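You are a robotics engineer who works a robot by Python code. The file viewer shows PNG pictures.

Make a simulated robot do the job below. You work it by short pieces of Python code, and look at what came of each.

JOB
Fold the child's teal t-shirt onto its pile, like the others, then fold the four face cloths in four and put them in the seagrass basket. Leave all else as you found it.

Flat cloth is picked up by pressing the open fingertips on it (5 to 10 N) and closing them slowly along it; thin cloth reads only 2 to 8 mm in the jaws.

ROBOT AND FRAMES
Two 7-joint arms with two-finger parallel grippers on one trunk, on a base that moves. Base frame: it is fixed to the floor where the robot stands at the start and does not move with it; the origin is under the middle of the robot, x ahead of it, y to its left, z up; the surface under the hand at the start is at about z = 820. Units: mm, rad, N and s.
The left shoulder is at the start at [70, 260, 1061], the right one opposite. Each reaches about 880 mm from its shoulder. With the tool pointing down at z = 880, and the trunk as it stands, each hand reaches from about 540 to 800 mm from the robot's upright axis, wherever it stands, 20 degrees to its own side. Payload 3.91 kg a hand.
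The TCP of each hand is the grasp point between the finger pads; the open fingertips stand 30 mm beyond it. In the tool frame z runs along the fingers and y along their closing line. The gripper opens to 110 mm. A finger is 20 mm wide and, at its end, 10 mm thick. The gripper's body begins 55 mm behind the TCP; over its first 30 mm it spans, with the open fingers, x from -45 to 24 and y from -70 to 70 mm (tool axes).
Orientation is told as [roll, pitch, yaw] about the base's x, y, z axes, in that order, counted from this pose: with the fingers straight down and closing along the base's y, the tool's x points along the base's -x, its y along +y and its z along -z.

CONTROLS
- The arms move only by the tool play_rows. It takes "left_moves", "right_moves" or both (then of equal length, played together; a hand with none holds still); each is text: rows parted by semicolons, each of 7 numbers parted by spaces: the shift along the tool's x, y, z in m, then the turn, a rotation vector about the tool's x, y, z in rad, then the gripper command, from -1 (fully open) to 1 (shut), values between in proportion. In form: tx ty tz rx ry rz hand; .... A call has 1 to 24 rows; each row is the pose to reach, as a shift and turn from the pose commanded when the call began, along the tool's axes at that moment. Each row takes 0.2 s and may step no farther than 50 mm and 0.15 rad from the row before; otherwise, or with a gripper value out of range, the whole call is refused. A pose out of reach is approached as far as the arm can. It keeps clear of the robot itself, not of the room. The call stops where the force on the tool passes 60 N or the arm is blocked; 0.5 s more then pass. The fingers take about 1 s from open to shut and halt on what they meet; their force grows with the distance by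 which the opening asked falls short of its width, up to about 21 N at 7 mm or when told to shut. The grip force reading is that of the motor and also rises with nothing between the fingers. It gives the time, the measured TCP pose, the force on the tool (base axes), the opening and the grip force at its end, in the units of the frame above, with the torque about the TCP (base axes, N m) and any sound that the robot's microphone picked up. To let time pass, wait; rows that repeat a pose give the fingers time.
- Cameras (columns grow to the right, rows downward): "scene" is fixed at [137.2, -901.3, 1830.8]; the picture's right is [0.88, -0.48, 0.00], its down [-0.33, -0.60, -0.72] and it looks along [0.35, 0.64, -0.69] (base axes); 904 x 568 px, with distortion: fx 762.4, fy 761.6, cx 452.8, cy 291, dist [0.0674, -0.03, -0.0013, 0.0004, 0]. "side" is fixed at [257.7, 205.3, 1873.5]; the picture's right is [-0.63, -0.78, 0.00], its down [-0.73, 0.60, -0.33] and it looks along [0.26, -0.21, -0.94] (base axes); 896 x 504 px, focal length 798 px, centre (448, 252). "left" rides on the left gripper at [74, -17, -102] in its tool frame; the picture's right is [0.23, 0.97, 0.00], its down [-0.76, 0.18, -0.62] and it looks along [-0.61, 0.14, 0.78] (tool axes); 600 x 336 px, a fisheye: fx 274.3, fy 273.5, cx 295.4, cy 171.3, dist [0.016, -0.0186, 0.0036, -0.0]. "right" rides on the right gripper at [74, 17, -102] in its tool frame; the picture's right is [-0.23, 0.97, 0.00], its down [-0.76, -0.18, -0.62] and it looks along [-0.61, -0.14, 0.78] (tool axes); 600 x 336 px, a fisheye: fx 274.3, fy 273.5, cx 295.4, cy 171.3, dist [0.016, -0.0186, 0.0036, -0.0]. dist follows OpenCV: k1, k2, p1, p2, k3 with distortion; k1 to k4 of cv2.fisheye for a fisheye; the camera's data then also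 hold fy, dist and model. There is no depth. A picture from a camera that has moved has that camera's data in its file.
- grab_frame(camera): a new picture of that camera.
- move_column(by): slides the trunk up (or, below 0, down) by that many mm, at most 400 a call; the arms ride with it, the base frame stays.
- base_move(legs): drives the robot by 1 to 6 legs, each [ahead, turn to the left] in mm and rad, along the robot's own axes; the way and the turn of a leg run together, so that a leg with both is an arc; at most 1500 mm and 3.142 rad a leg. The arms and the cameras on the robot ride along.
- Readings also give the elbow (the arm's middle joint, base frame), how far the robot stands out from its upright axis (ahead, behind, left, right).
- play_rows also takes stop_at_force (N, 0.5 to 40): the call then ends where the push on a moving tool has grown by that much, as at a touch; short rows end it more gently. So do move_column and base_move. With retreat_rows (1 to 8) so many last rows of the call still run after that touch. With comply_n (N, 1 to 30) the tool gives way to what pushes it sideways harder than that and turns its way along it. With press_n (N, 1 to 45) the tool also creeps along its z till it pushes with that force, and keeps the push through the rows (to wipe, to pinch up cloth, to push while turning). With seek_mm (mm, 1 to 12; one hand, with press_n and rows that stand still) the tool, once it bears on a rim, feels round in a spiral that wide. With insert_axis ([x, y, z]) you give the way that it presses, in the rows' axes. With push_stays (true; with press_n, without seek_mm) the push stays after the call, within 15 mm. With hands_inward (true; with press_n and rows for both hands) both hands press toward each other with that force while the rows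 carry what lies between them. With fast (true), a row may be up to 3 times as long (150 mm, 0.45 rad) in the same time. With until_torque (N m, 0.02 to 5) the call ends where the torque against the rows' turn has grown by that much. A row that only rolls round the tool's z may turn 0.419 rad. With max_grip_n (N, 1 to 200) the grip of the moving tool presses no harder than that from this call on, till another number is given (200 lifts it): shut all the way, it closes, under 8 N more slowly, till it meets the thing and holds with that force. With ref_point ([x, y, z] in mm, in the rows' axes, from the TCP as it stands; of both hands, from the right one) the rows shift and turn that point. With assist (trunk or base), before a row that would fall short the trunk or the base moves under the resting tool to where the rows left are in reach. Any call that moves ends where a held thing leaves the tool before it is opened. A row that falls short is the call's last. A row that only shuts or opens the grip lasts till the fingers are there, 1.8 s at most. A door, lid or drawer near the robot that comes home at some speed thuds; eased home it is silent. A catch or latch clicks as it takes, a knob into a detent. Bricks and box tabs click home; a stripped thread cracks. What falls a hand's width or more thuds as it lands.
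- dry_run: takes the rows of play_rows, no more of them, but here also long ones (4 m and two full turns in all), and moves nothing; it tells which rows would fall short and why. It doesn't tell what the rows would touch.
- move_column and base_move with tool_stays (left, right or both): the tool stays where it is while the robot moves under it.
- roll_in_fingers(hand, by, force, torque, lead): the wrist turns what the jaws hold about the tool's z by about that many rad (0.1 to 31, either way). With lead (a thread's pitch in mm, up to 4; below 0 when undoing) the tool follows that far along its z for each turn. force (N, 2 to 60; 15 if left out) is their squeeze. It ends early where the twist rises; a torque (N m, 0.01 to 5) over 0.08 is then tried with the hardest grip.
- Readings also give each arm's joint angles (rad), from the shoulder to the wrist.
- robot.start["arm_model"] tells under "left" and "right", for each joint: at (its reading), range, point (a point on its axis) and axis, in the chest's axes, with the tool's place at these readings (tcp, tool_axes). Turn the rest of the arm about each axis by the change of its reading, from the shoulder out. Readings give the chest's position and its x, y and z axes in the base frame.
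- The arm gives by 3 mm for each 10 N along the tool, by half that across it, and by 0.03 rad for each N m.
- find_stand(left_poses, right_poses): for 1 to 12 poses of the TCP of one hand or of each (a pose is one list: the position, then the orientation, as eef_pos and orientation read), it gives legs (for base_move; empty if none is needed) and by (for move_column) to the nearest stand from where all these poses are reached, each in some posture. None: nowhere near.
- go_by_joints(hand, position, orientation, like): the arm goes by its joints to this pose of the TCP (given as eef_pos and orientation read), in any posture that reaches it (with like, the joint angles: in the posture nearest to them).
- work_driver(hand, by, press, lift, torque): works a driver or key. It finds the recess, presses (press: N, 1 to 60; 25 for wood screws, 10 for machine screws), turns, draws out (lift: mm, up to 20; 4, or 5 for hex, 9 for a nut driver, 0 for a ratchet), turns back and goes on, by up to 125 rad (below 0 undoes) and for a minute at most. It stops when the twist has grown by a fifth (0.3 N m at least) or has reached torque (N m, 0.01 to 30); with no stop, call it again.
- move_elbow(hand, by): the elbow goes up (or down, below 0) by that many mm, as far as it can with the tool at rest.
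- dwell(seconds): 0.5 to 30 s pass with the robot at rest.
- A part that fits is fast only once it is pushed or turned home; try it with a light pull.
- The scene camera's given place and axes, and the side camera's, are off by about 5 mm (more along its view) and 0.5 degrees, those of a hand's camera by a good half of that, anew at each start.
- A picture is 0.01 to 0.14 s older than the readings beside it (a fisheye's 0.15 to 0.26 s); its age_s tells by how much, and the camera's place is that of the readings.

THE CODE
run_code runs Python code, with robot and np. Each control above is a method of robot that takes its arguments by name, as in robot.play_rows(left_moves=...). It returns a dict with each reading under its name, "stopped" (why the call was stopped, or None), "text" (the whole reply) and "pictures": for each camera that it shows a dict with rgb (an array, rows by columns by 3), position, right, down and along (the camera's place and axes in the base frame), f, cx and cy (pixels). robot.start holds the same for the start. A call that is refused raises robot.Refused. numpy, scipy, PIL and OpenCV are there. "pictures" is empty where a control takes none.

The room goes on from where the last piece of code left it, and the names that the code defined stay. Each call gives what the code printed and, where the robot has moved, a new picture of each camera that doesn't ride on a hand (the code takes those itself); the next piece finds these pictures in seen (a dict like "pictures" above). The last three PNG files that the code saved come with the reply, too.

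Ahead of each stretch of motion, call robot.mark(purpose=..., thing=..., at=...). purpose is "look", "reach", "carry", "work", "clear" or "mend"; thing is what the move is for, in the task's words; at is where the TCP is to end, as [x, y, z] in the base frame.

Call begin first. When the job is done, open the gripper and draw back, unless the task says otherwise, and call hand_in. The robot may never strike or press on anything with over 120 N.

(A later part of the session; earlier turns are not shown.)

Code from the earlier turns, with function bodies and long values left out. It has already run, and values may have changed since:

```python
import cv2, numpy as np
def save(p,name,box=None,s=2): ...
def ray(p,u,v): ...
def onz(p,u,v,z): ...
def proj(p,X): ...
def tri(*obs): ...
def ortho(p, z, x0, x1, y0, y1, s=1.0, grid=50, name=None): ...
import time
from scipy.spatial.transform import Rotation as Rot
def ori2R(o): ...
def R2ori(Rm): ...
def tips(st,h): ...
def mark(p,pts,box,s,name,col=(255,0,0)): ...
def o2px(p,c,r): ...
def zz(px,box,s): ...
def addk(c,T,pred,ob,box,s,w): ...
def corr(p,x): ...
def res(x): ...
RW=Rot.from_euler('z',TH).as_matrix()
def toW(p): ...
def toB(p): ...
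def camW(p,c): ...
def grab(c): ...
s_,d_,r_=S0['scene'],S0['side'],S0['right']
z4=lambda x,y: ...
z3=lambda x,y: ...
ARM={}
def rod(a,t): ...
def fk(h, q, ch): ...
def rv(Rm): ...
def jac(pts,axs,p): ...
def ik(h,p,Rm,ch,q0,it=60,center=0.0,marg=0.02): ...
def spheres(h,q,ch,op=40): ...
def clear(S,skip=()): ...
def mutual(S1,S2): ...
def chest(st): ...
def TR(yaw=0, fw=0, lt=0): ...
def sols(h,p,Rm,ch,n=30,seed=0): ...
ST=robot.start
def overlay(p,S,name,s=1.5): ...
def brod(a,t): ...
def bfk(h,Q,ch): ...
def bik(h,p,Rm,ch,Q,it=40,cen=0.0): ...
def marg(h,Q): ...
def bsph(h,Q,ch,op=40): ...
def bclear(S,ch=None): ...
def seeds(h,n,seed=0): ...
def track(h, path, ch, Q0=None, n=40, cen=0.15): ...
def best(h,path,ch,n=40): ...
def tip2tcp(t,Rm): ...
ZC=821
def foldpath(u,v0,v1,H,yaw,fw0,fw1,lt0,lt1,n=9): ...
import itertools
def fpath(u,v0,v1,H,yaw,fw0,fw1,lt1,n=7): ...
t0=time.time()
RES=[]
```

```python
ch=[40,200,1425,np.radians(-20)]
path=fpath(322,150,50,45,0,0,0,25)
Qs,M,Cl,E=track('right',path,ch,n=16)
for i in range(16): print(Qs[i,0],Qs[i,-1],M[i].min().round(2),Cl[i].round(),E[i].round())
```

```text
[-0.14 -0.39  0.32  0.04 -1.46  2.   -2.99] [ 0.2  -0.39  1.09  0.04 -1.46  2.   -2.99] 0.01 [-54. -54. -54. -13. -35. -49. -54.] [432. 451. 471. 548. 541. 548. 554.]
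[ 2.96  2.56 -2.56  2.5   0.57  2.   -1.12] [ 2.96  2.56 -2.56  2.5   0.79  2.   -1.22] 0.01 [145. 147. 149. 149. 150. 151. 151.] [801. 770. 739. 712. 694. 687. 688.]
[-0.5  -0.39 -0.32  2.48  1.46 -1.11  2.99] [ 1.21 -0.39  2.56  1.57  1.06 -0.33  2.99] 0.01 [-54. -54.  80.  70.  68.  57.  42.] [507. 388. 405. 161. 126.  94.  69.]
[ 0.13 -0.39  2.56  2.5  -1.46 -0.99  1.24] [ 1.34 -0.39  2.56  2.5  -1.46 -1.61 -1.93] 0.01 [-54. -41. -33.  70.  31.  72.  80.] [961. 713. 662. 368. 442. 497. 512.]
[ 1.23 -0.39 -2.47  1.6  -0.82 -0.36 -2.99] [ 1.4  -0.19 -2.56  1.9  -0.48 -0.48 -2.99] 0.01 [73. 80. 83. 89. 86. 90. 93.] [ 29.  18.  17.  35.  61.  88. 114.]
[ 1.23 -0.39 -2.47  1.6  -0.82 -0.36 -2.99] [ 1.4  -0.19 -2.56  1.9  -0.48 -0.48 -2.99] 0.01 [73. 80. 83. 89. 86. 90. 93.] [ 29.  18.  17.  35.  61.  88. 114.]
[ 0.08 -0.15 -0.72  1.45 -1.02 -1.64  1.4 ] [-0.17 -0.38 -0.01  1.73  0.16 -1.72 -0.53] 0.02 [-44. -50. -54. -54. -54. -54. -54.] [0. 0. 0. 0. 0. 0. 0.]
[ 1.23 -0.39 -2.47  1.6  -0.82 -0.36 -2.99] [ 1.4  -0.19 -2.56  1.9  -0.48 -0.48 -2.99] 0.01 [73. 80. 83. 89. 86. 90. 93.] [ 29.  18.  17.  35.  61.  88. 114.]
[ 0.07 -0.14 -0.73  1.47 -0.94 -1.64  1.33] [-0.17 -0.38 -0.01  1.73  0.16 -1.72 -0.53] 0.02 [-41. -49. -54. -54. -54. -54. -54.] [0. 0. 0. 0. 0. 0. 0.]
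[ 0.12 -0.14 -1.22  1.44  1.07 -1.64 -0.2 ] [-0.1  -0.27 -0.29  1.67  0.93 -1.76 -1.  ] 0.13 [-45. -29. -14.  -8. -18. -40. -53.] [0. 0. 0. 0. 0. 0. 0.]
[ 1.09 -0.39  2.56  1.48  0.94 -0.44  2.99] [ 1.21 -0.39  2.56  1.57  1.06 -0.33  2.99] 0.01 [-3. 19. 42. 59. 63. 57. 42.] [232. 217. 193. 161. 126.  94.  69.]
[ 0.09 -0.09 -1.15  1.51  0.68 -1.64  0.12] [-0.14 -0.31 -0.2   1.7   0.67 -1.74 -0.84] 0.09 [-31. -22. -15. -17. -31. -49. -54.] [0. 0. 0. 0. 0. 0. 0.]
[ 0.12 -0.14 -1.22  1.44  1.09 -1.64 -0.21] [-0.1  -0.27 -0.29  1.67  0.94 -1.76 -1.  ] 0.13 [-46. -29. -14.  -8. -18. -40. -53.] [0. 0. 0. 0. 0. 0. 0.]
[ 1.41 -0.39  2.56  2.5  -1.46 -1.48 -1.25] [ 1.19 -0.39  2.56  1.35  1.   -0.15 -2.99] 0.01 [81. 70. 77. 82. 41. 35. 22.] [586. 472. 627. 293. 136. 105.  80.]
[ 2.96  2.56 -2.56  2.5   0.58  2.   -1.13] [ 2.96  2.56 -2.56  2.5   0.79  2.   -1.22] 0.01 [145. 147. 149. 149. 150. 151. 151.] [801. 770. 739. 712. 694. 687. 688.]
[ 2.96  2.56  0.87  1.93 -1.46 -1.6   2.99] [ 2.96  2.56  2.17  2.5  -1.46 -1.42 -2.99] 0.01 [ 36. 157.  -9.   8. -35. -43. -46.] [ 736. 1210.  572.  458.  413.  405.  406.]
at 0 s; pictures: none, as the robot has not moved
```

```python
def seeds(h,n,seed=0):
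    A=ARM[h]; rs=np.random.RandomState(seed); Q=A['rng'][:,0]+rs.rand(n,7)*(A['rng'][:,1]-A['rng'][:,0])
    Q[:,0]=rs.uniform(-.3,2.7,n); Q[:,1]=rs.uniform(-.2,1.2,n); Q[:,2]=rs.uniform(-2.4,.3,n); Q[:,3]=rs.uniform(.7,2,n); Q[:,4]*=.7; Q[:,5]=rs.uniform(-1.6,.8,n)
    return Q
def best_free(h,path,ch,n=20):
    r=ARM[h]['rng'][6].copy(); ARM[h]['rng'][6]=(-20,20)
    try:
        Q=seeds(h,n); Q[:,6]=0
        Q,e=bik(h,*path[0],ch,Q,it=30,cen=.15)
        Qs,M,Cl,E=track(h,path,ch,Q0=Q)
    finally: ARM[h]['rng'][6]=r
    sc_=np.minimum(M.min(1),Cl.min(1)/100)-np.maximum(E.max(1)-2,0)/100
    i=sc_.argmax(); return sc_[i],Qs[i],M[i].min(),Cl[i].min()
t0=time.time(); RES=[]
for hf,hn in(('left','right'),('right','left')):
  for cu,cv,cz,hd in itertools.product((-60,-120,-180,-240),(0,),(1061,1161,1261,1361),(-12.7,0,12,25)):
    ch=[cu,cv,cz,np.radians(hd)]
    bf=max([(best_free(hf,fpath(615,235,-30,90,180,fw0,fw1,lt),ch)[0]+lt/500-fw0/500,fw0,fw1,lt) for fw0,fw1 in((30,35),(45,50)) for lt in(0,20)])
    if bf[0]<-.3: continue
    bn=max([(best_free(hn,fpath(335,150,50,45,180,fw,fw,lt),ch)[0]+lt/500,fw,lt) for fw in(-20,0,25,45) for lt in(0,20)])
    RES.append((min(bf[0],bn[0]),hf,cu,cv,cz,hd,bf,bn))
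RES.sort(key=lambda r:-r[0])
for r in RES[:30]: print(round(r[0],2),*r[1:6],np.array(r[6]),np.array(r[7]))
print(time.time()-t0)
```

```text
0.26 right -120 0 1261 25 [ 0.26 45.   50.    0.  ] [ 0.4 45.   0. ]
0.26 right -60 0 1261 25 [ 0.26 45.   50.    0.  ] [ 0.31 45.    0.  ]
0.25 left -120 0 1261 0 [ 0.26 45.   50.    0.  ] [ 0.25 45.   20.  ]
0.19 left -180 0 1161 0 [ 0.19 45.   50.    0.  ] [ 0.24 45.   20.  ]
0.19 left -60 0 1261 0 [ 0.26 45.   50.    0.  ] [ 0.19 45.   20.  ]
0.18 right -60 0 1361 25 [ 0.18 30.   35.   20.  ] [ 0.38 45.    0.  ]
0.18 left -60 0 1361 0 [ 0.24 45.   50.    0.  ] [ 0.18 45.   20.  ]
0.18 right -120 0 1161 25 [ 0.18 45.   50.   20.  ] [ 0.22 45.    0.  ]
0.18 right -180 0 1161 25 [ 0.18 45.   50.   20.  ] [ 0.22 45.   20.  ]
0.11 right -180 0 1061 25 [ 0.17 45.   50.   20.  ] [ 0.11 45.    0.  ]
0.1 left -60 0 1161 12 [ 0.1 45.  50.   0. ] [  0.29 -20.    20.  ]
0.1 left -120 0 1161 0 [ 0.26 45.   50.    0.  ] [ 0.1 45.  20. ]
0.07 left -120 0 1261 -12.7 [ 0.34 30.   35.   20.  ] [ 0.07 45.   20.  ]
0.07 left -60 0 1261 12 [ 0.07 45.   50.    0.  ] [  0.25 -20.    20.  ]
0.07 right -60 0 1161 25 [ 0.07 30.   35.   20.  ] [ 0.1 45.   0. ]
0.06 right -60 0 1061 25 [ 0.22 30.   35.   20.  ] [0.06 0.   0.  ]
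0.06 right -120 0 1061 25 [ 0.19 30.   35.   20.  ] [ 0.06 25.    0.  ]
0.06 right -180 0 1261 25 [ 0.06 45.   50.   20.  ] [ 0.33 45.    0.  ]
0.06 left -120 0 1161 -12.7 [ 0.25 45.   50.    0.  ] [ 0.06 45.   20.  ]
0.05 left -60 0 1061 0 [ 0.19 30.   35.    0.  ] [ 0.05  0.   20.  ]
0.03 left -180 0 1261 -12.7 [ 0.26 45.   50.    0.  ] [ 0.03 45.   20.  ]
0.03 left -180 0 1061 0 [ 0.2 45.  50.   0. ] [ 0.03 45.   20.  ]
0.03 left -120 0 1061 0 [ 0.2 45.  50.   0. ] [ 0.03  0.   20.  ]
0.02 left -180 0 1161 -12.7 [ 0.29 30.   35.   20.  ] [ 0.02 45.   20.  ]
0.01 left -180 0 1261 0 [ 0.01 45.   50.    0.  ] [ 0.25 45.   20.  ]
-0.0 left -240 0 1061 0 [-0. 45. 50.  0.] [ 0.17 45.   20.  ]
-0.0 left -60 0 1061 12 [-0. 45. 50.  0.] [  0.31 -20.    20.  ]
-0.01 left -120 0 1061 12 [-0.01 45.   50.    0.  ] [ 0.28  0.   20.  ]
-0.01 left -120 0 1161 12 [-0.01 45.   50.    0.  ] [ 0.26  0.   20.  ]
-0.02 right -60 0 1061 12 [-0.02 45.   50.   20.  ] [0.28 0.   0.  ]
28.004619359970093
at 0 s; pictures: none, as the robot has not moved
```

```python
def fpath2(u,v0,v1,H,yaw,fw0,fw1,lt0,lt1,n=7):
    out=[]
    for t in np.linspace(0,1,n):
        a=np.pi*t; Rm=TR(yaw,fw0+(fw1-fw0)*min(1,2*t),lt0+(lt1-lt0)*t)
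        out.append((tip2tcp([u,(v0+v1)/2-(v1-v0)/2*np.cos(a),ZC+H*np.sin(a)+15*t],Rm),Rm))
    return out
def mut(hf,Qf,hn,Qn,ch):
    A=bsph(hf,Qf,ch);B=bsph(hn,Qn,ch); return min(mutual(a,b)[0] for a,b in zip(A,B))
t0=time.time(); RES=[]
for hf,hn,hds in(('left','right',(-25,-12.7,0,8)),('right','left',(12,20,30))):
  for cu,cv,cz,hd in itertools.product((-30,-90,-150),(0,70,140),(1061,1161,1261,1361),hds):
    ch=[cu,cv,cz,np.radians(hd)]
    L_=[(best_free(hf,fpath2(615,230,-20,90,180,fw0,fw1,0,lt),ch,14),fw0,fw1,lt) for fw0,fw1 in((25,40),) for lt in(0,20)]
    bf=max(L_,key=lambda r:r[0][0]+r[3]/300)
    if bf[0][0]<.05: continue
    L_=[(best_free(hn,fpath2(355,148,50,45,180,fw0,fw1,0,lt),ch,14),fw0,fw1,lt) for fw0,fw1 in((-15,-15),(0,0),(20,35)) for lt in(10,30)]
    bn=max(L_,key=lambda r:r[0][0]+r[3]/300)
    RES.append((min(bf[0][0],bn[0][0]),hf,cu,cv,cz,hd,(bf[0][0],*bf[1:]),(bn[0][0],*bn[1:]),mut(hf,bf[0][1],hn,bn[0][1],ch),bf[0][1][0],bn[0][1][0]))
RES.sort(key=lambda r:-r[0])
for r in RES[:30]: print(round(r[0],2),*r[1:6],np.array(r[6]),np.array(r[7]),r[8],r[9][:6],r[10][:6])
print(time.time()-t0)
```

```text
0.16 left -30 0 1161 8 [ 0.16 25.   40.    0.  ] [  0.16 -15.   -15.    30.  ] -31 [ 1.47  0.35 -1.63  1.4  -1.17 -0.42] [ 1.67 -0.24 -1.93  1.44 -1.14  0.4 ]
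0.16 left -90 70 1161 0 [ 0.19 25.   40.    0.  ] [ 0.16  0.    0.   30.  ] -23 [ 0.8  -0.07  0.02  1.25 -1.09 -1.66] [ 1.73 -0.24 -1.96  1.52 -1.15  0.17]
0.15 left -30 70 1361 0 [ 0.16 25.   40.    0.  ] [ 0.15  0.    0.   30.  ] -20 [ 0.87  0.31 -1.2   1.13 -0.82 -0.82] [ 1.15 -0.25 -1.93  1.25 -1.2  -0.31]
0.15 left -90 70 1261 0 [ 0.16 25.   40.    0.  ] [ 0.15  0.    0.   30.  ] -22 [ 0.96  0.22 -0.83  1.02 -1.06 -0.97] [ 1.45 -0.25 -1.97  1.33 -1.18 -0.03]
0.14 left -30 0 1061 8 [ 0.14 25.   40.    0.  ] [  0.19 -15.   -15.    30.  ] -47 [ 1.78  0.33 -1.83  1.5  -1.17 -0.17] [ 1.91 -0.22 -1.88  1.52 -1.1   0.6 ]
0.14 left -30 70 1261 0 [ 0.14 25.   40.    0.  ] [  0.15 -15.   -15.    30.  ] -42 [ 0.67  0.13 -0.36  1.33 -1.25 -1.36] [ 1.44 -0.25 -1.98  1.33 -1.16  0.23]
0.14 right -90 70 1261 12 [ 0.14 25.   40.   20.  ] [ 0.14 20.   35.   10.  ] 19 [ 1.06 -0.26 -0.82  0.44 -0.51 -1.08] [ 0.45  0.04 -1.14  1.83  0.62 -1.82]
0.13 right -90 0 1361 30 [ 0.31 25.   40.   20.  ] [ 0.13 20.   35.   10.  ] 51 [ 0.93 -0.09 -0.74  0.37 -0.23 -0.97] [ 0.87 -0.06 -1.5   1.29 -1.05 -0.91]
0.13 left -30 140 1061 -12.7 [ 0.15 25.   40.    0.  ] [ 0.13  0.    0.   30.  ] -22 [ 1.96  0.45 -2.09  1.84 -1.15 -0.19] [ 2.   -0.27 -1.84  1.79 -1.11  0.32]
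0.13 right -30 70 1361 12 [ 0.13 25.   40.   20.  ] [ 0.16 20.   35.   10.  ] 55 [ 0.92 -0.27 -1.06  0.44 -0.44 -0.94] [ 0.25  0.13 -1.16  1.77  0.41 -1.55]
0.13 left -90 0 1161 8 [ 0.13 25.   40.    0.  ] [ 0.14  0.    0.   30.  ] -9 [ 1.44  0.22 -1.54  1.03 -1.14 -0.37] [ 1.71 -0.26 -1.96  1.43 -1.17  0.2 ]
0.13 left -30 0 1261 8 [ 0.17 25.   40.    0.  ] [  0.13 -15.   -15.    30.  ] -28 [ 1.38  0.29 -1.86  1.27 -0.89 -0.4 ] [ 1.42 -0.27 -1.95  1.23 -1.18  0.23]
0.13 left -30 140 1361 -12.7 [ 0.27 25.   40.    0.  ] [ 0.13 20.   35.   30.  ] 54 [ 0.67  0.42 -0.89  1.32 -0.88 -1.06] [ 1.08 -0.27 -2.    1.46 -1.22 -0.79]
0.13 left -90 0 1261 8 [ 0.15 25.   40.    0.  ] [ 0.13  0.    0.   30.  ] -21 [ 1.1   0.17 -1.07  0.83 -0.98 -0.71] [ 1.44 -0.27 -1.96  1.23 -1.2  -0.  ]
0.13 right -90 0 1261 20 [ 0.13 25.   40.   20.  ] [ 0.18 20.   35.   10.  ] 24 [ 1.06 -0.28 -0.69  0.37 -0.26 -1.11] [ 0.53  0.03 -1.22  1.75  1.12 -1.83]
0.12 left -30 0 1361 8 [ 0.18 25.   40.    0.  ] [ 0.12  0.    0.   30.  ] -20 [ 0.98  0.25 -1.37  0.97 -0.77 -0.62] [ 1.12 -0.29 -1.88  1.12 -1.22 -0.31]
0.11 left -90 140 1061 -12.7 [ 0.17 25.   40.    0.  ] [ 0.11  0.    0.   30.  ] -26 [ 1.86  0.45 -1.98  1.56 -1.18 -0.16] [ 1.98 -0.29 -1.9   1.54 -1.13  0.4 ]
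0.11 left -90 0 1061 8 [ 0.11 25.   40.    0.  ] [ 0.16  0.    0.   30.  ] -9 [ 1.68  0.23 -1.69  1.12 -1.21 -0.16] [ 1.97 -0.24 -1.93  1.51 -1.13  0.41]
0.11 left -30 70 1161 0 [ 0.11 25.   40.    0.  ] [  0.17 -15.   -15.    30.  ] -38 [ 1.54  0.38 -1.75  1.55 -1.19 -0.43] [ 1.69 -0.23 -1.94  1.53 -1.13  0.39]
0.11 right -30 0 1361 30 [ 0.16 25.   40.   20.  ] [ 0.11 20.   35.   10.  ] 56 [ 0.87  0.03 -0.98  0.75 -0.66 -1.1 ] [ 0.76  0.02 -1.44  1.52 -1.2  -1.06]
0.11 left -30 140 1261 -12.7 [ 0.31 25.   40.    0.  ] [ 0.11  0.    0.   30.  ] -23 [ 0.38  0.11 -0.3   1.66  0.1  -1.61] [ 1.42 -0.29 -1.94  1.52 -1.24 -0.13]
0.11 left -150 140 1061 -12.7 [ 0.11 25.   40.    0.  ] [ 0.11 20.   35.   30.  ] 49 [ 1.74  0.39 -1.83  1.21 -1.23 -0.16] [ 1.96 -0.3  -1.9   1.6  -1.16  0.01]
0.1 left -150 140 1261 -12.7 [ 0.1 25.  40.   0. ] [ 0.12 20.   35.   30.  ] 50 [ 0.96  0.31 -0.73  0.93 -1.   -0.99] [ 1.34 -0.28 -1.86  1.3  -1.22 -0.5 ]
0.1 left -90 0 1361 0 [ 0.25 25.   40.    0.  ] [ 0.1 20.  35.  30. ] 52 [ 0.99  0.31 -1.27  0.81 -0.74 -0.55] [ 0.69 -0.3  -1.24  1.02 -0.97 -1.3 ]
0.1 left -30 140 1161 -12.7 [ 0.15 25.   40.    0.  ] [ 0.1  0.   0.  30. ] -13 [ 1.65  0.48 -1.95  1.74 -1.18 -0.43] [ 1.73 -0.3  -1.92  1.71 -1.16  0.1 ]
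0.1 left -150 140 1161 -12.7 [ 0.25 25.   40.    0.  ] [ 0.1 20.  35.  30. ] 34 [ 0.87  0.09 -0.01  1.14 -1.12 -1.58] [ 1.67 -0.3  -1.92  1.5  -1.21 -0.23]
0.1 left -30 70 1061 0 [ 0.1 25.  40.   0. ] [  0.2 -15.  -15.   30. ] -53 [ 1.85  0.35 -1.93  1.65 -1.16 -0.18] [ 1.94 -0.2  -1.89  1.61 -1.09  0.59]
0.1 left -90 140 1261 -12.7 [ 0.24 25.   40.    0.  ] [ 0.1 20.  35.  30. ] 46 [ 0.51  0.07 -0.22  1.42  0.01 -1.51] [ 1.4  -0.3  -1.97  1.55 -1.24 -0.51]
0.09 left -150 70 1061 0 [ 0.09 25.   40.    0.  ] [ 0.15  0.    0.   30.  ] -24 [ 1.13 -0.06  0.02  0.91 -1.13 -1.63] [ 1.95 -0.25 -1.99  1.34 -1.15  0.47]
0.09 left -90 140 1161 -12.7 [ 0.18 25.   40.    0.  ] [ 0.09  0.    0.   30.  ] -10 [ 1.53  0.48 -1.74  1.46 -1.21 -0.42] [ 1.71 -0.31 -1.94  1.46 -1.17  0.18]
41.79610872268677
at 0 s; pictures: none, as the robot has not moved
```

```python
t0=time.time(); RES=[]
for cu,cz,hd in itertools.product((-50,-90,-130),(1261,1311,1361,1411),(0,6)):
    out=[]
    for sg,hf,hn in((1,'left','right'),(-1,'right','left')):
        ch=[cu,3,cz,np.radians(hd*sg)]
        bf=best_free(hf,fpath2(628,5+sg*225,5-sg*42,90,180,25,40,0,0),ch,20)
        bn=best_free(hn,fpath2(350,5+sg*131,5+sg*52,42,180,20,30,0,30*sg),ch,20)
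        out+=[bf[0],bn[0],mut(hf,bf[1],hn,bn[1],ch)]
    ch=[cu,3,cz,0]; path=[]
    for t in np.linspace(0,1,7):
        Rm=TR(180,45,0); path.append((tip2tcp([520+195*np.cos(np.pi*t),-68,ZC+10+130*np.sin(np.pi*t)],Rm),Rm))
    out.append(best_free('right',path,ch)[0])
    print(cu,cz,hd,np.array(out),bf[1][0],bn[1][0])
print(time.time()-t0)
```

```text
-50 1261 0 [ 0.35 -0.06 25.    0.27 -0.04 29.   -0.37] [ 0.65  0.17 -0.2   1.26 -1.02 -1.33 -1.97] [ 1.28 -0.39 -1.86  1.46 -1.46 -0.57  0.33]
-50 1261 6 [ 0.21  0.08 52.    0.2   0.08 52.   -0.37] [ 0.77  0.12 -0.42  1.11 -0.95 -1.22 -1.94] [ 0.59 -0.11 -1.44  1.68  0.69 -1.93 -2.27]
-50 1311 0 [ 0.33  0.01 52.    0.27  0.01 52.    0.12] [ 0.66  0.25 -0.45  1.16 -0.84 -1.13 -1.95] [ 1.13 -0.39 -1.86  1.3  -1.42 -0.71  0.17]
-50 1311 6 [ 0.17  0.03 52.    0.16  0.04 52.    0.12] [ 0.77  0.16 -0.6   1.01 -0.77 -1.06 -1.99] [ 1.27 -0.36 -2.04  1.44 -1.32 -0.56  0.41]
-50 1361 0 [ 0.27  0.07 52.    0.26  0.08 52.    0.26] [ 0.77  0.33 -0.85  1.   -0.74 -0.85  4.54] [ 0.88 -0.32 -1.64  1.14 -1.33 -1.   -0.2 ]
-50 1361 6 [ 0.07  0.08 52.    0.05  0.07 52.    0.26] [ 0.87  0.18 -0.96  0.82 -0.7  -0.76 -1.8 ] [ 1.1  -0.32 -1.99  1.28 -1.27 -0.7   0.2 ]
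-50 1411 0 [ 0.1   0.13 52.    0.07  0.14 52.   -0.11] [ 0.82  0.28 -1.07  0.8  -0.6  -0.65  4.56] [ 0.71 -0.27 -1.54  1.05 -0.98 -1.14  5.62]
-50 1411 6 [-0.16  0.14 36.   -0.39  0.13 50.   -0.11] [ 0.99  0.08 -1.52  0.5  -0.61 -0.34 -1.47] [ 0.77 -0.2  -1.59  1.12 -1.12 -1.09 -0.39]
-90 1261 0 [ 0.29  0.01 52.    0.27  0.01 52.   -0.23] [ 0.88  0.27 -0.58  1.01 -1.01 -1.03  4.54] [ 1.32 -0.39 -1.88  1.33 -1.38 -0.52  0.19]
-90 1261 6 [ 0.12  0.06 42.    0.1   0.06 45.   -0.23] [ 0.89  0.1  -0.52  0.87 -0.8  -1.09 -2.05] [ 1.44 -0.34 -2.03  1.48 -1.28 -0.41  0.4 ]
-90 1311 0 [ 0.24  0.03 52.    0.23  0.03 52.    0.18] [ 0.89  0.28 -0.78  0.9  -0.84 -0.86  4.52] [ 1.15 -0.37 -1.83  1.19 -1.33 -0.68  0.  ]
-90 1311 6 [ 0.01  0.09 48.    0.    0.1  48.    0.18] [ 1.25  0.1  -1.8   0.67 -0.77 -0.2  -1.11] [ 1.25 -0.3  -1.97  1.34 -1.29 -0.57  0.23]
-90 1361 0 [ 0.09  0.14 51.    0.05  0.15 48.   -0.01] [ 0.79  0.19 -0.62  0.76 -0.56 -0.87 -2.14] [ 0.67 -0.25 -1.22  1.1  -1.06 -1.32  5.41]
-90 1361 6 [-0.23  0.16 40.   -0.72  0.16 44.   -0.01] [ 0.91  0.02 -0.7   0.46 -0.48 -0.74 -2.25] [ 0.97 -0.23 -1.69  1.16 -1.28 -0.88 -0.14]
-90 1411 0 [-0.23  0.13 53.   -0.22  0.14 30.   -0.6 ] [ 0.99  0.06 -1.27  0.22 -0.57 -0.3  -1.74] [ 0.7  -0.26 -1.42  0.96 -0.82 -1.14 -0.95]
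-90 1411 6 [-0.72  0.23 14.   -0.95  0.22 36.   -0.6 ] [ 1.08 -0.16 -2.56  0.22 -0.42  0.36 -0.61] [ 0.73 -0.17 -1.43  1.05 -0.96 -1.14 -0.71]
-130 1261 0 [ 0.18  0.02 35.    0.16  0.03 37.    0.08] [ 0.93  0.18 -0.48  0.78 -0.76 -1.03 -2.09] [ 1.33 -0.38 -1.87  1.21 -1.31 -0.48  0.03]
-130 1261 6 [-0.47  0.1  16.   -0.2   0.11 27.    0.08] [ 1.05  0.02 -0.58  0.5  -0.63 -0.91 -2.22] [ 1.42 -0.29 -1.99  1.36 -1.26 -0.41  0.23]
-130 1311 0 [ 0.03  0.06 36.    0.01  0.06 39.   -0.36] [ 1.13  0.16 -1.26  0.47 -0.8  -0.43 -1.58] [ 1.09 -0.34 -1.67  1.05 -1.29 -0.76 -0.26]
-130 1311 6 [-0.48  0.14 -8.   -0.53  0.15 20.   -0.36] [ 1.29 -0.12 -2.56  0.35 -0.48  0.36 -0.6 ] [ 1.2  -0.25 -1.84  1.2  -1.28 -0.62 -0.  ]
-130 1361 0 [-0.27  0.14 36.   -0.71  0.15 42.   -1.33] [ 0.93  0.03 -0.37  0.32 -0.26 -0.76 -2.64] [ 0.68 -0.25 -1.15  1.02 -0.84 -1.3  -1.16]
-130 1361 6 [-0.95  0.22 58.   -0.74  0.22 -1.   -1.33] [ 1.26 -0.09 -2.56  0.43 -0.43  0.29 -0.54] [ 0.74 -0.17 -1.18  1.08 -1.1  -1.25 -0.8 ]
-130 1411 0 [-0.91  0.11 39.   -0.71  0.13 -6.   -2.53] [ 1.14 -0.01 -2.56  0.34 -0.39  0.26 -0.56] [ 0.66 -0.27 -1.27  0.87 -0.57 -1.16  4.95]
-130 1411 6 [ -2.48   0.22  16.    -2.15   0.22 -15.    -2.53] [ 0.94 -0.26 -2.56  0.04 -0.44  0.61 -0.73] [ 0.67 -0.16 -1.25  0.99 -0.71 -1.19 -1.13]
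3.814044713973999
at 0 s; pictures: none, as the robot has not moved
```

```python
def upd(r):
    global ST
    ST=r; return r
def poseW(h,st=None):
    st=st or ST
    return toW(st[h+'_eef_pos']), RW.T@ori2R(st[h+'_orientation'])
def tipW(h,st=None):
    p,Rm=poseW(h,st); return p+30*Rm[:,2]
def rep(r=None):
    r=r or ST; c=chest(r)
    print('t',r['clock'],'stopped',r['stopped'],'chest',c[:3].round(1),round(np.degrees(c[3]),1))
    for h in ARM:
        p,Rm=poseW(h,r); q=np.array(r[h+'_joint angles'])
        print(' ',h,'tip',(p+30*Rm[:,2]).round(1),'z',Rm[:,2].round(2),'y',Rm[:,1].round(2),'op',r[h+'_opening'],'gf',r[h+'_gripper_force'],'F',toW(r[h+'_ft_force']).round(1),'q',q.round(2),clear(bsph(h,q[None],c,r[h+'_opening'])[0]))
    for k in r:
        if 'sound' in k or 'heard' in k or 'short' in k: print('  ',k,r[k])
def mk(purpose,thing,at): robot.mark(purpose=purpose,thing=thing,at=[float(x) for x in toB(at).round(1)])
mk('reach','teal t-shirt',[615,230,880])
r=upd(robot.base_move(legs=[[-66,0.2217]])); print(r['text'])
r=upd(robot.move_column(by=300)); rep()
```

```text
clock: 1.9
left_eef_pos: [305.2, 504.6, 978.7]
left_orientation: [0.0, 0.0, 0.222]
left_ft_force: [0.0, 0.1, 0.2]
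left_ft_torque: [-0.01, -0.02, -0.02]
left_opening: 110.0
left_gripper_force: 0.0
left_joint angles: [2.475, 0.827, -2.367, 1.836, -1.365, 0.529, 2.398]
left_elbow: [67.0, 560.0, 1261.0]
right_eef_pos: [318.4, 16.2, 1142.3]
right_orientation: [0.002, -0.002, 0.223]
right_ft_force: [0.2, 0.1, -0.1]
right_ft_torque: [-0.02, 0.03, 0.0]
right_opening: 110.0
right_gripper_force: 0.1
right_joint angles: [2.843, 0.115, -2.149, 1.859, -0.738, 1.096, -2.861]
right_elbow: [186.0, -235.0, 1418.0]
trunk travel left (down, up): [-571.0, 369.0]
robot x, y, heading: [-70.8, -4.8, 0.22]
stands out: [530.0, 280.0, 610.0, 350.0]
chest position: [-67.2, -7.2, 1061.0]
chest axes: [[0.9755, 0.22, -0.0005], [-0.22, 0.9755, -0.0001], [0.0005, 0.0002, 1.0]]
t 6.2 stopped None chest [ -67.3    8.  1360.4] 0.0
  left tip [ 408.5  425.6 1248.1] z [ 0. -0. -1.] y [-0.  1. -0.] op 110.0 gf 0.0 F [-0.1 -0.1  0.2] q [ 2.48  0.83 -2.37  1.84 -1.36  0.53  2.4 ] (327, 'wall/w6')
  right tip [ 314.   -53.5 1411.4] z [ 0.  0. -1.] y [-0.  1.  0.] op 110.0 gf 0.0 F [-0.1  0.2  0.1] q [ 2.84  0.12 -2.15  1.86 -0.74  1.1  -2.86] (377, 'shelf/body')
at 6 s; pictures: scene, side
```

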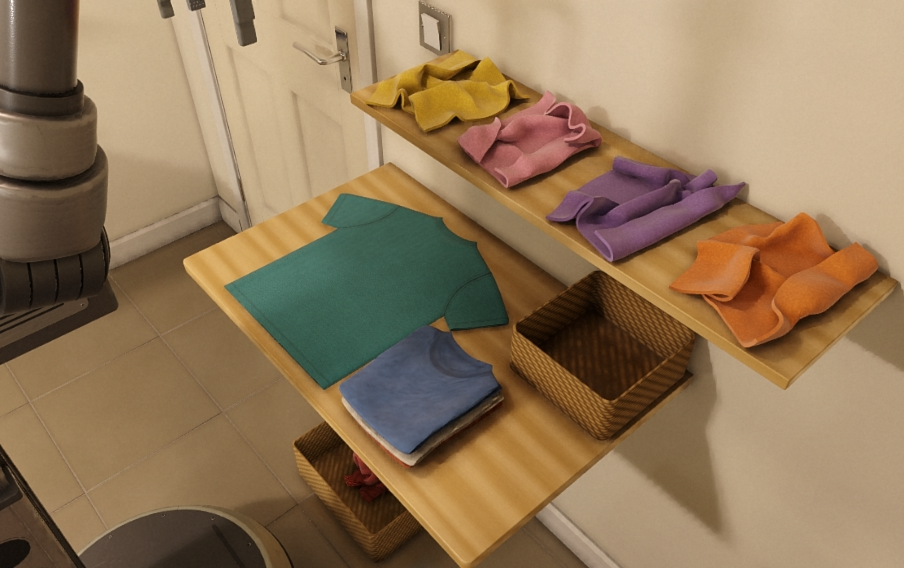

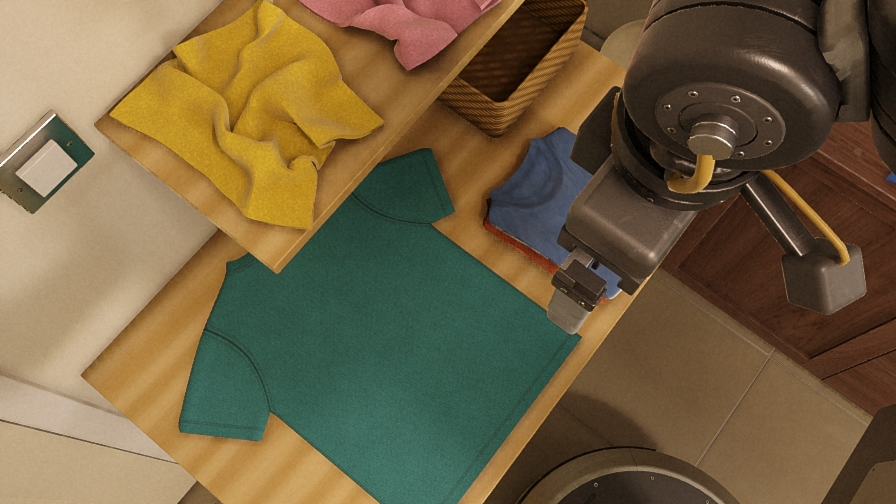

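```python
from scipy.spatial.transform import Slerp
from scipy.interpolate import PchipInterpolator, CubicSpline
def G(w): return float(np.clip(1-2*w/110,-1,1))
def rows(h,path,st=None,base=None):
    # path: list of (tip, R, opening)
    p0,Rz=base or poseW(h,st); out=[]
    for tip,Rm,w in path:
        d=Rz.T@(tip2tcp(tip,Rm)-p0)/1000; r=rv(Rz.T@Rm)
        out.append(' '.join(f'{x:.5f}' for x in(*d,*r,G(w))))
    return '; '.join(out)
def steps(h,path):
    p,Rz=poseW(h); a=[];b=[]
    for tip,Rm,w in path:
        q=tip2tcp(tip,Rm); a.append(np.linalg.norm(q-p)); b.append(np.linalg.norm(rv(Rz.T@Rm))); p,Rz=q,Rm
    return round(max(a),1),round(max(b),3)
def ease(t,k=0.5): return (1-k)*t+k*(3*t*t-2*t**3)
def spline(keys,n,k=0.4,ts=None):
    # keys: list of (tip,R,opening), first is the start; gives n rows
    P=np.array([x[0] for x in keys],float)
    if ts is None:
        d=[max(np.linalg.norm(P[i+1]-P[i]),300*np.linalg.norm(rv(keys[i][1].T@keys[i+1][1])),1) for i in range(len(P)-1)]
        ts=np.r_[0,np.cumsum(d)]/np.sum(d)
    f=PchipInterpolator(ts,P); sl=Slerp(ts,Rot.from_matrix(np.array([x[1] for x in keys]))); W_=[x[2] for x in keys]
    T=np.clip(ease(np.arange(1,n+1)/n,k),0,1)
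    return [(f(t),sl(t).as_matrix(),float(np.interp(t,ts,W_))) for t in T]
def here(h,w=None): return (tipW(h),poseW(h)[1],ST[h+'_opening'] if w is None else w)
def sim(paths,cen=0.05,q0=None,ch=None,show=True):
    ch=chest(ST) if ch is None else ch; SS={}; out={}
    for h,path in paths.items():
        Qs,M,Cl,E=track(h,[(tip2tcp(t,Rm),Rm) for t,Rm,w in path],ch,Q0=(q0 or {}).get(h,ST[h+'_joint angles']),cen=cen)
        SS[h]=bsph(h,Qs[0],ch); out[h]=Qs[0]; i=Cl[0].argmin()
        if show: print(h,'end q',Qs[0,-1],'margin',M.min().round(2),'at',M[0].argmin(),'clear',Cl.min().round(),i,clear(SS[h][i]),'err',E.max().round(1),'at',E[0].argmax())
    if len(SS)==2 and show: print(' mutual',min(mutual(a,b) for a,b in zip(SS['left'],SS['right'])))
    return out
def dry(paths,every=1):
    kw={}
    for h,p in paths.items():
        idx=sorted(set(list(range(every-1,len(p),every))+[len(p)-1])); kw[h+'_moves']=rows(h,[p[i] for i in idx])
    print('dry:',robot.dry_run(**kw)['text'])
def play(paths,quiet=False,**kw):
    for h,p in paths.items(): kw[h+'_moves']=rows(h,p)
    r=upd(robot.play_rows(**kw))
    if not quiet: rep(r)
    return r
H1={c:grab(c) for c in('left','right','scene','side')}
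def turnpath(h,tip1,yaw0,yaw1,fw,lt,w,n,via=None):
    t0_=tipW(h); out=[]
    f=PchipInterpolator([0,1],[t0_,tip1]) if via is None else PchipInterpolator([0,via[0],1],[t0_,via[1],tip1])
    for t in np.arange(1,n+1)/n:
        e=ease(t,.6); out.append((f(e),TR(yaw0+(yaw1-yaw0)*t,fw*t,lt*t),ST[h+'_opening']+(w-ST[h+'_opening'])*min(1,1.3*t)))
    return out
pl=turnpath('left',[630,240,ZC+45],0,-180,15,0,32,23); pr=turnpath('right',[350,150,ZC+45],0,-180,20,0,32,23)
print(steps('left',pl),steps('right',pr))
q=sim({'left':pl,'right':pr}); dry({'left':pl,'right':pr})
save(H1['right'],'a.png'); save(H1['left'],'b.png')
```

```text
(np.float64(26.9), np.float64(0.137)) (np.float64(33.0), np.float64(0.139))
left end q [ 1.44  0.17 -2.39  0.89 -0.63  0.17 -0.6 ] margin 0.14 at 0 clear 100.0 22 (100, 'wall/cam') err 0.0 at 22
right end q [ 1.06 -0.39 -1.74  1.17 -1.4  -0.79 -0.01] margin 0.01 at 18 clear 58.0 22 (101, 'counter/finger') err 0.0 at 22
 mutual (103, 'fore/w5')
dry: right hand would fall short: row 22, 23 (row 22: the arm would meet the robot's body; short by 11.0 mm and 0.087 rad; no clear posture reaches the last pose from here; it does with the base -100.0 mm ahead and 0.0 to the left and the trunk moved by -150.0; it does with the tool turned by [0.244, 0.052, 0.087] rad about the base axes; with assist the robot looks for a place from which the rows are in reach)
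at 6 s; pictures: scene, side, a.png, b.png
```

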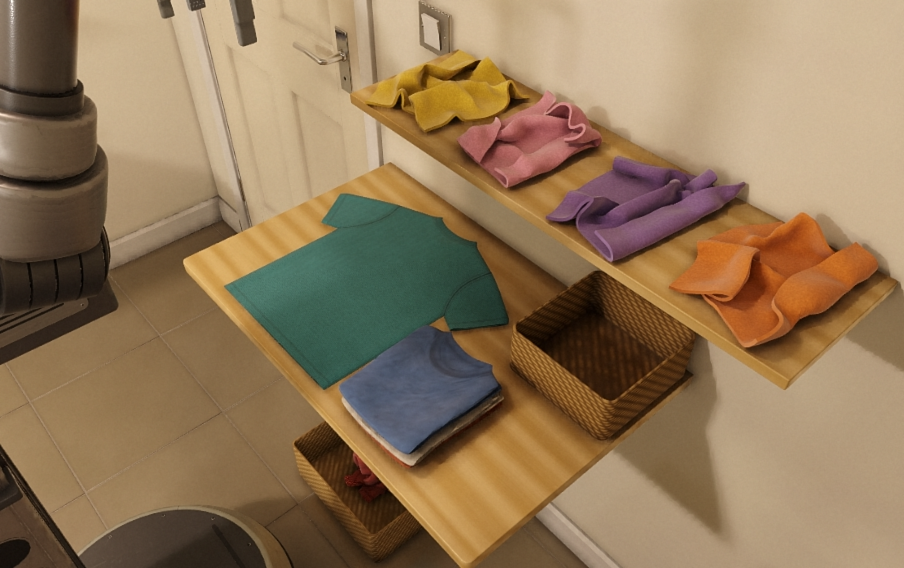

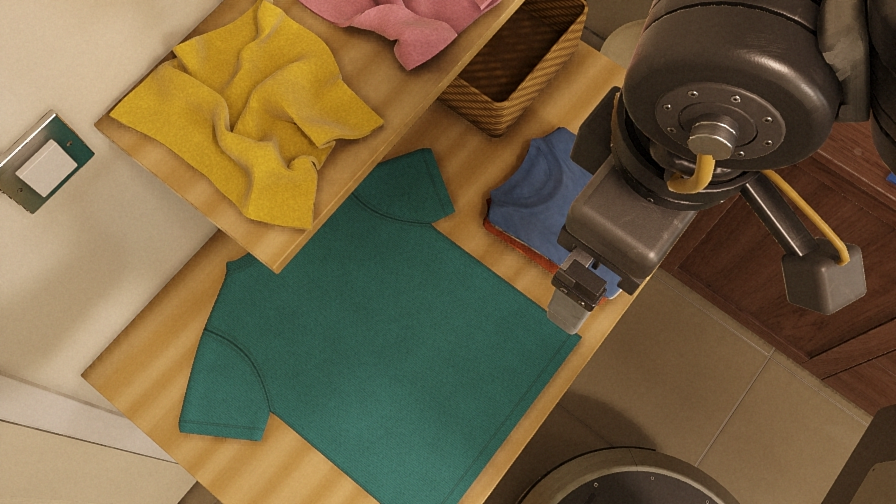

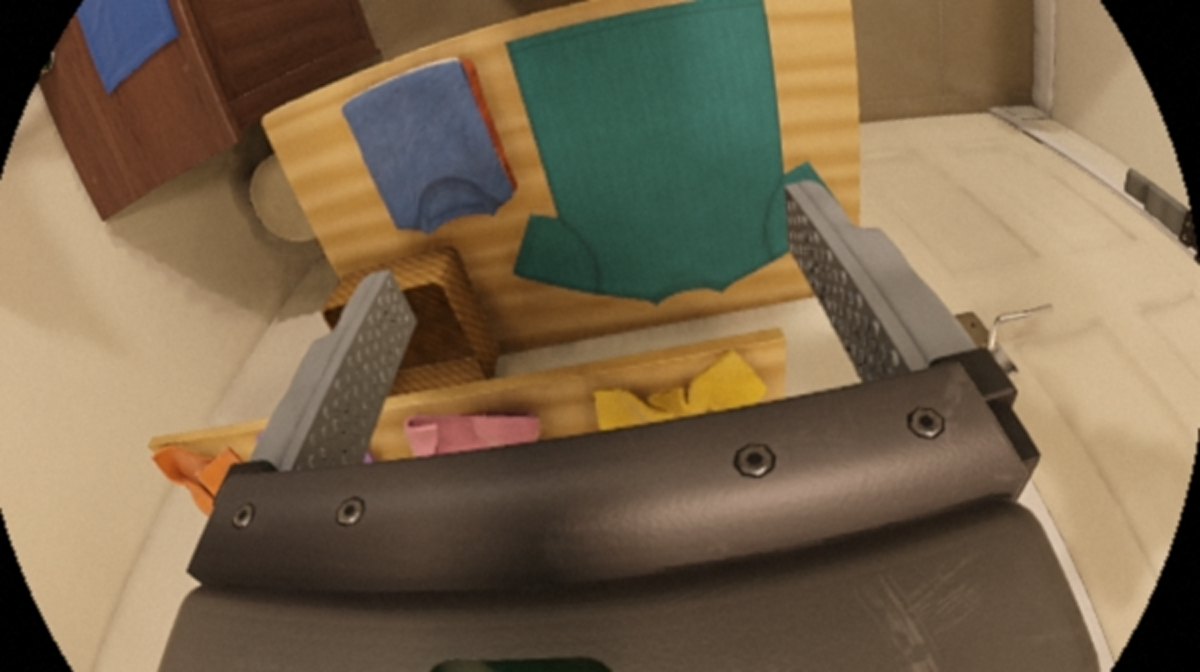

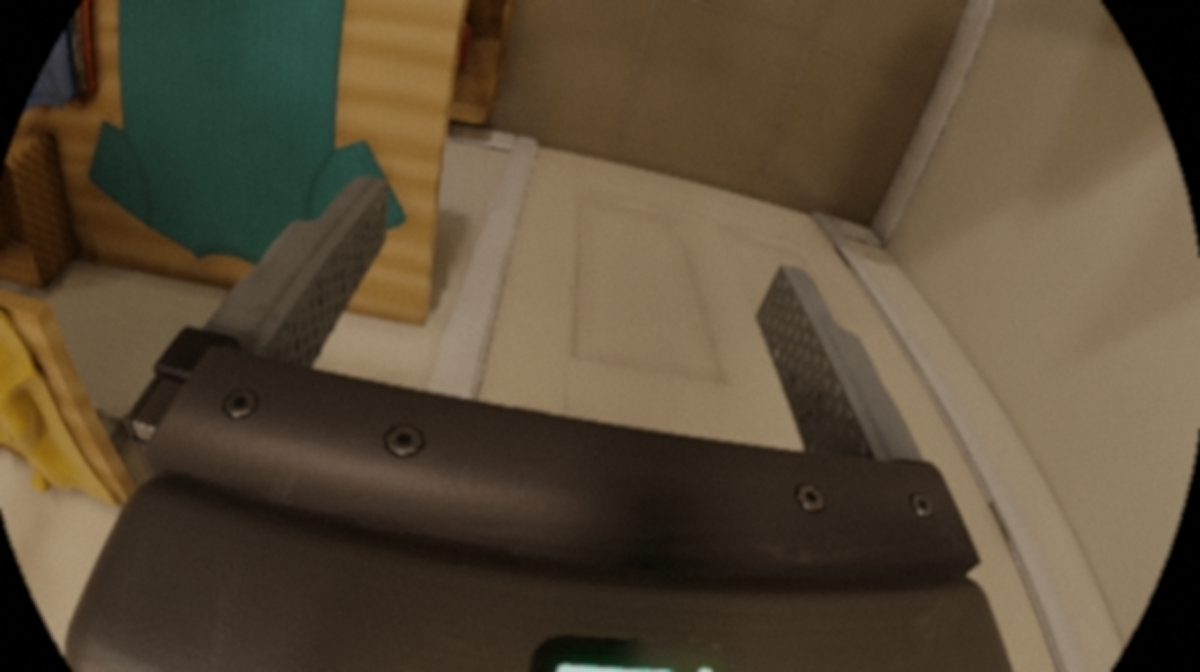

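```python
def AZ(az,tilt,yaw=180): return Rot.from_euler('z',az,degrees=True).as_matrix()@TR(yaw,tilt,0)
def arc(t0_,t1_,H,Ra,Rb,n,w=0,k=.3,early=1.0):
    t0_=np.array(t0_,float);t1_=np.array(t1_,float); sl=Slerp([0,1],Rot.from_matrix(np.array([Ra,Rb]))); out=[]
    for t in ease(np.arange(1,n+1)/n,k):
        a=np.pi*t; s=(1-np.cos(a))/2; p=t0_+(t1_-t0_)*s; p[2]+=H*np.sin(a)
        out.append((p,sl(min(1,t*early)).as_matrix(),w))
    return out
def turnto(h,tip1,R1,w,n,spin=-1):
    # approach with a half turn of the wrist in a given sense
    t0_=tipW(h); Ra=poseW(h)[1]; z0=Ra[:,2]; z1=R1[:,2]; ax=np.cross(z0,z1); sw=ax/max(np.linalg.norm(ax),1e-9)*np.arccos(np.clip(z0@z1,-1,1))
    tw=rv((Rot.from_rotvec(sw).as_matrix()@Ra).T@R1)[2]
    if spin and np.sign(-tw)!=spin: tw-=np.sign(tw)*2*np.pi
    out=[]
    for t in np.arange(1,n+1)/n:
        e=ease(t,.6); out.append((t0_+(np.array(tip1)-t0_)*e,Rot.from_rotvec(sw*t).as_matrix()@Ra@rod((0,0,1),tw*t),ST[h+'_opening']+(w-ST[h+'_opening'])*min(1,1.3*t)))
    return out
for u,az,ti in((350,20,20),(350,30,20),(350,30,30),(330,45,20),(330,45,30),(350,45,20),(335,90,20)):
    Rn=AZ(az,ti); Rf=AZ(10,20)
    pl=turnto('left',[630,243,ZC+45],Rf,32,8)+[([630,243,ZC],Rf,32)]+arc([630,228,ZC],[630,-45,ZC+18],95,Rf,TR(180,38,0),8,early=1.4)
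    pr=turnto('right',[u,152,ZC+45],Rn,32,8)+[([u,152,ZC],Rn,32)]+arc([u,136,ZC],[u,55,ZC+15],40,Rn,TR(180,25,35),8)
    print(u,az,ti); dry({'left':pl,'right':pr})
q=sim({'left':pl,'right':pr})
```

```text
350 20 20
dry: left hand would fall short: row 15, 16, 17 (row 15: the arm would meet the robot's body; short by 36.0 mm and 4.485 rad; another posture of the arm reaches the last pose; with assist the robot looks for a place from which the rows are in reach)
right hand would fall short: row 15, 16, 17 (row 15: the arm would meet the other arm; short by 12.0 mm and 4.224 rad; another posture of the arm reaches the last pose; with assist the robot looks for a place from which the rows are in reach)
350 30 20
dry: left hand would fall short: row 15 (row 15: the arm would meet the robot's body; short by 36.0 mm and 4.485 rad; another posture of the arm reaches the last pose; with assist the robot looks for a place from which the rows are in reach)
right hand would fall short: row 16, 17 (row 16: the arm would meet the other arm; short by 8.0 mm and 3.351 rad; another posture of the arm reaches the last pose; with assist the robot looks for a place from which the rows are in reach)
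350 30 30
dry: left hand would fall short: row 15 (row 15: the arm would meet the robot's body; short by 36.0 mm and 4.485 rad; another posture of the arm reaches the last pose; with assist the robot looks for a place from which the rows are in reach)
right hand would fall short: row 16, 17 (row 16: the arm would meet the other arm; short by 8.0 mm and 3.211 rad; another posture of the arm reaches the last pose; with assist the robot looks for a place from which the rows are in reach)
330 45 20
dry: left hand would fall short: row 15, 17 (row 15: the arm would meet the robot's body; short by 36.0 mm and 4.485 rad; another posture of the arm reaches the last pose; with assist the robot looks for a place from which the rows are in reach)
right hand would fall short: row 16, 17 (row 16: joint 2, 7 at its end (1 is at the shoulder); short by 7.0 mm and 2.758 rad; another posture of the arm reaches the last pose; with assist the robot looks for a place from which the rows are in reach)
330 45 30
dry: left hand would fall short: row 15, 17 (row 15: the arm would meet the robot's body; short by 36.0 mm and 4.485 rad; another posture of the arm reaches the last pose; with assist the robot looks for a place from which the rows are in reach)
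right hand would fall short: row 16, 17 (row 16: joint 2, 7 at its end (1 is at the shoulder); short by 7.0 mm and 2.758 rad; another posture of the arm reaches the last pose; with assist the robot looks for a place from which the rows are in reach)
350 45 20
dry: left hand would fall short: row 15, 17 (row 15: the arm would meet the robot's body; short by 36.0 mm and 4.485 rad; another posture of the arm reaches the last pose; with assist the robot looks for a place from which the rows are in reach)
right hand would fall short: row 16, 17 (row 16: the arm would meet the other arm; short by 8.0 mm and 3.334 rad; another posture of the arm reaches the last pose; with assist the robot looks for a place from which the rows are in reach)
335 90 20
dry: left hand would fall short: row 15 (row 15: the arm would meet the robot's body; short by 36.0 mm and 4.485 rad; another posture of the arm reaches the last pose; with assist the robot looks for a place from which the rows are in reach)
right hand would fall short: row 17 (row 17: the arm would meet the other arm; short by 8.0 mm and 3.735 rad; another posture of the arm reaches the last pose; with assist the robot looks for a place from which the rows are in reach)
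left end q [ 1.07 -0.39 -1.93  0.27 -0.57 -0.42 -0.93] margin 0.01 at 16 clear 8.0 13 (8, 'shelf/w5') err 0.0 at 16
right end q [ 0.87  0.33 -1.93  1.82 -0.02 -0.88 -0.87] margin 0.15 at 8 clear 36.0 16 (36, 'counter/body') err 0.0 at 8
 mutual (69, 'w6/cam')
at 6 s; pictures: scene, side
```

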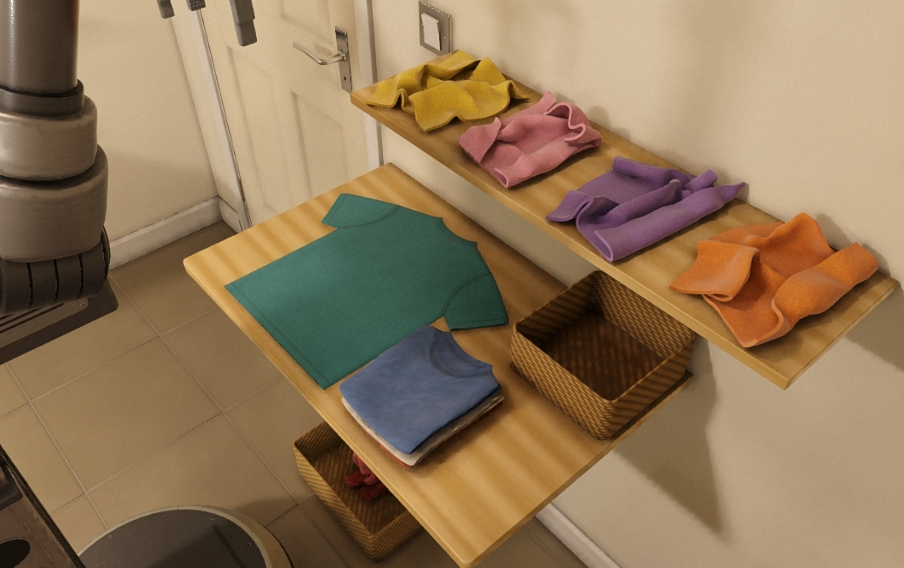

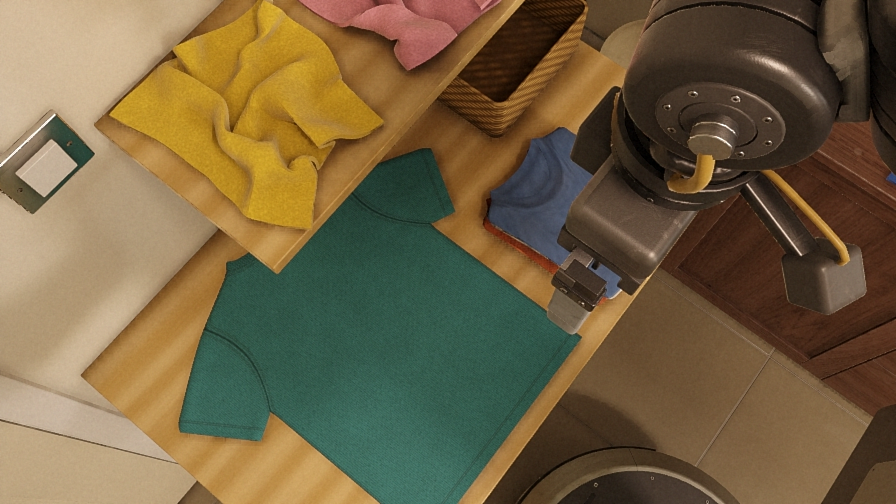

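```python
def rows(h,path,st=None,base=None):
    p0,Rz=base or poseW(h,st); out=[]; pr_=np.zeros(3)
    for tip,Rm,w in path:
        d=Rz.T@(tip2tcp(tip,Rm)-p0)/1000; r=rv(Rz.T@Rm); n=np.linalg.norm(r)
        if n>1e-6: r=min([r,r-2*np.pi*r/n],key=lambda x:np.linalg.norm(x-pr_))
        pr_=r; out.append(' '.join(f'{x:.5f}' for x in(*d,*r,G(w))))
    return '; '.join(out)
for u,az,ti,uf,fe in((345,20,20,630,38),(345,25,15,630,45),(330,45,20,620,45),(330,45,15,610,42)):
    Rn=AZ(az,ti); Rf=AZ(10,20)
    pl=turnto('left',[uf,243,ZC+45],Rf,32,8)+[([uf,243,ZC],Rf,32)]+arc([uf,228,ZC],[uf,-45,ZC+18],85,Rf,TR(180,fe,0),8,early=1.6)
    pr=turnto('right',[u,152,ZC+45],Rn,32,8)+[([u,152,ZC],Rn,32)]+arc([u,136,ZC],[u,55,ZC+15],40,Rn,TR(180,25,35),8)
    print(u,az,ti); dry({'left':pl,'right':pr}); q=sim({'left':pl,'right':pr})
```

```text
345 20 20
dry: every row is in reach
left end q [ 1.07 -0.39 -1.93  0.27 -0.57 -0.42 -0.93] margin 0.01 at 16 clear 12.0 13 (12, 'shelf/w5') err 0.0 at 16
right end q [ 1.05  0.24 -2.17  1.8   0.04 -0.86 -0.63] margin 0.01 at 6 clear 36.0 16 (36, 'counter/body') err 0.0 at 8
 mutual (60, 'w6/cam')
345 25 15
dry: every row is in reach
left end q [ 1.11 -0.36 -2.23  0.47 -0.54 -0.48 -0.6 ] margin 0.04 at 16 clear 25.0 12 (25, 'shelf/w5') err 0.0 at 16
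right end q [ 1.03  0.26 -2.14  1.8   0.03 -0.86 -0.67] margin 0.01 at 6 clear 36.0 16 (36, 'counter/body') err 0.0 at 8
 mutual (41, 'w6/cam')
330 45 20
dry: every row is in reach
left end q [ 1.13 -0.34 -2.23  0.58 -0.56 -0.54 -0.54] margin 0.07 at 16 clear 31.0 12 (31, 'shelf/w5') err 0.0 at 16
right end q [ 1.01  0.25 -2.15  1.83  0.07 -0.9  -0.7 ] margin 0.04 at 6 clear 37.0 16 (37, 'counter/body') err 0.0 at 16
 mutual (45, 'w6/cam')
330 45 15
dry: every row is in reach
left end q [ 1.16 -0.33 -2.22  0.63 -0.62 -0.51 -0.5 ] margin 0.07 at 16 clear 32.0 12 (32, 'shelf/w5') err 0.0 at 16
right end q [ 1.    0.26 -2.15  1.83  0.07 -0.9  -0.7 ] margin 0.02 at 6 clear 37.0 16 (37, 'counter/body') err 0.0 at 16
 mutual (45, 'w6/cam')
at 6 s; pictures: scene, side
```

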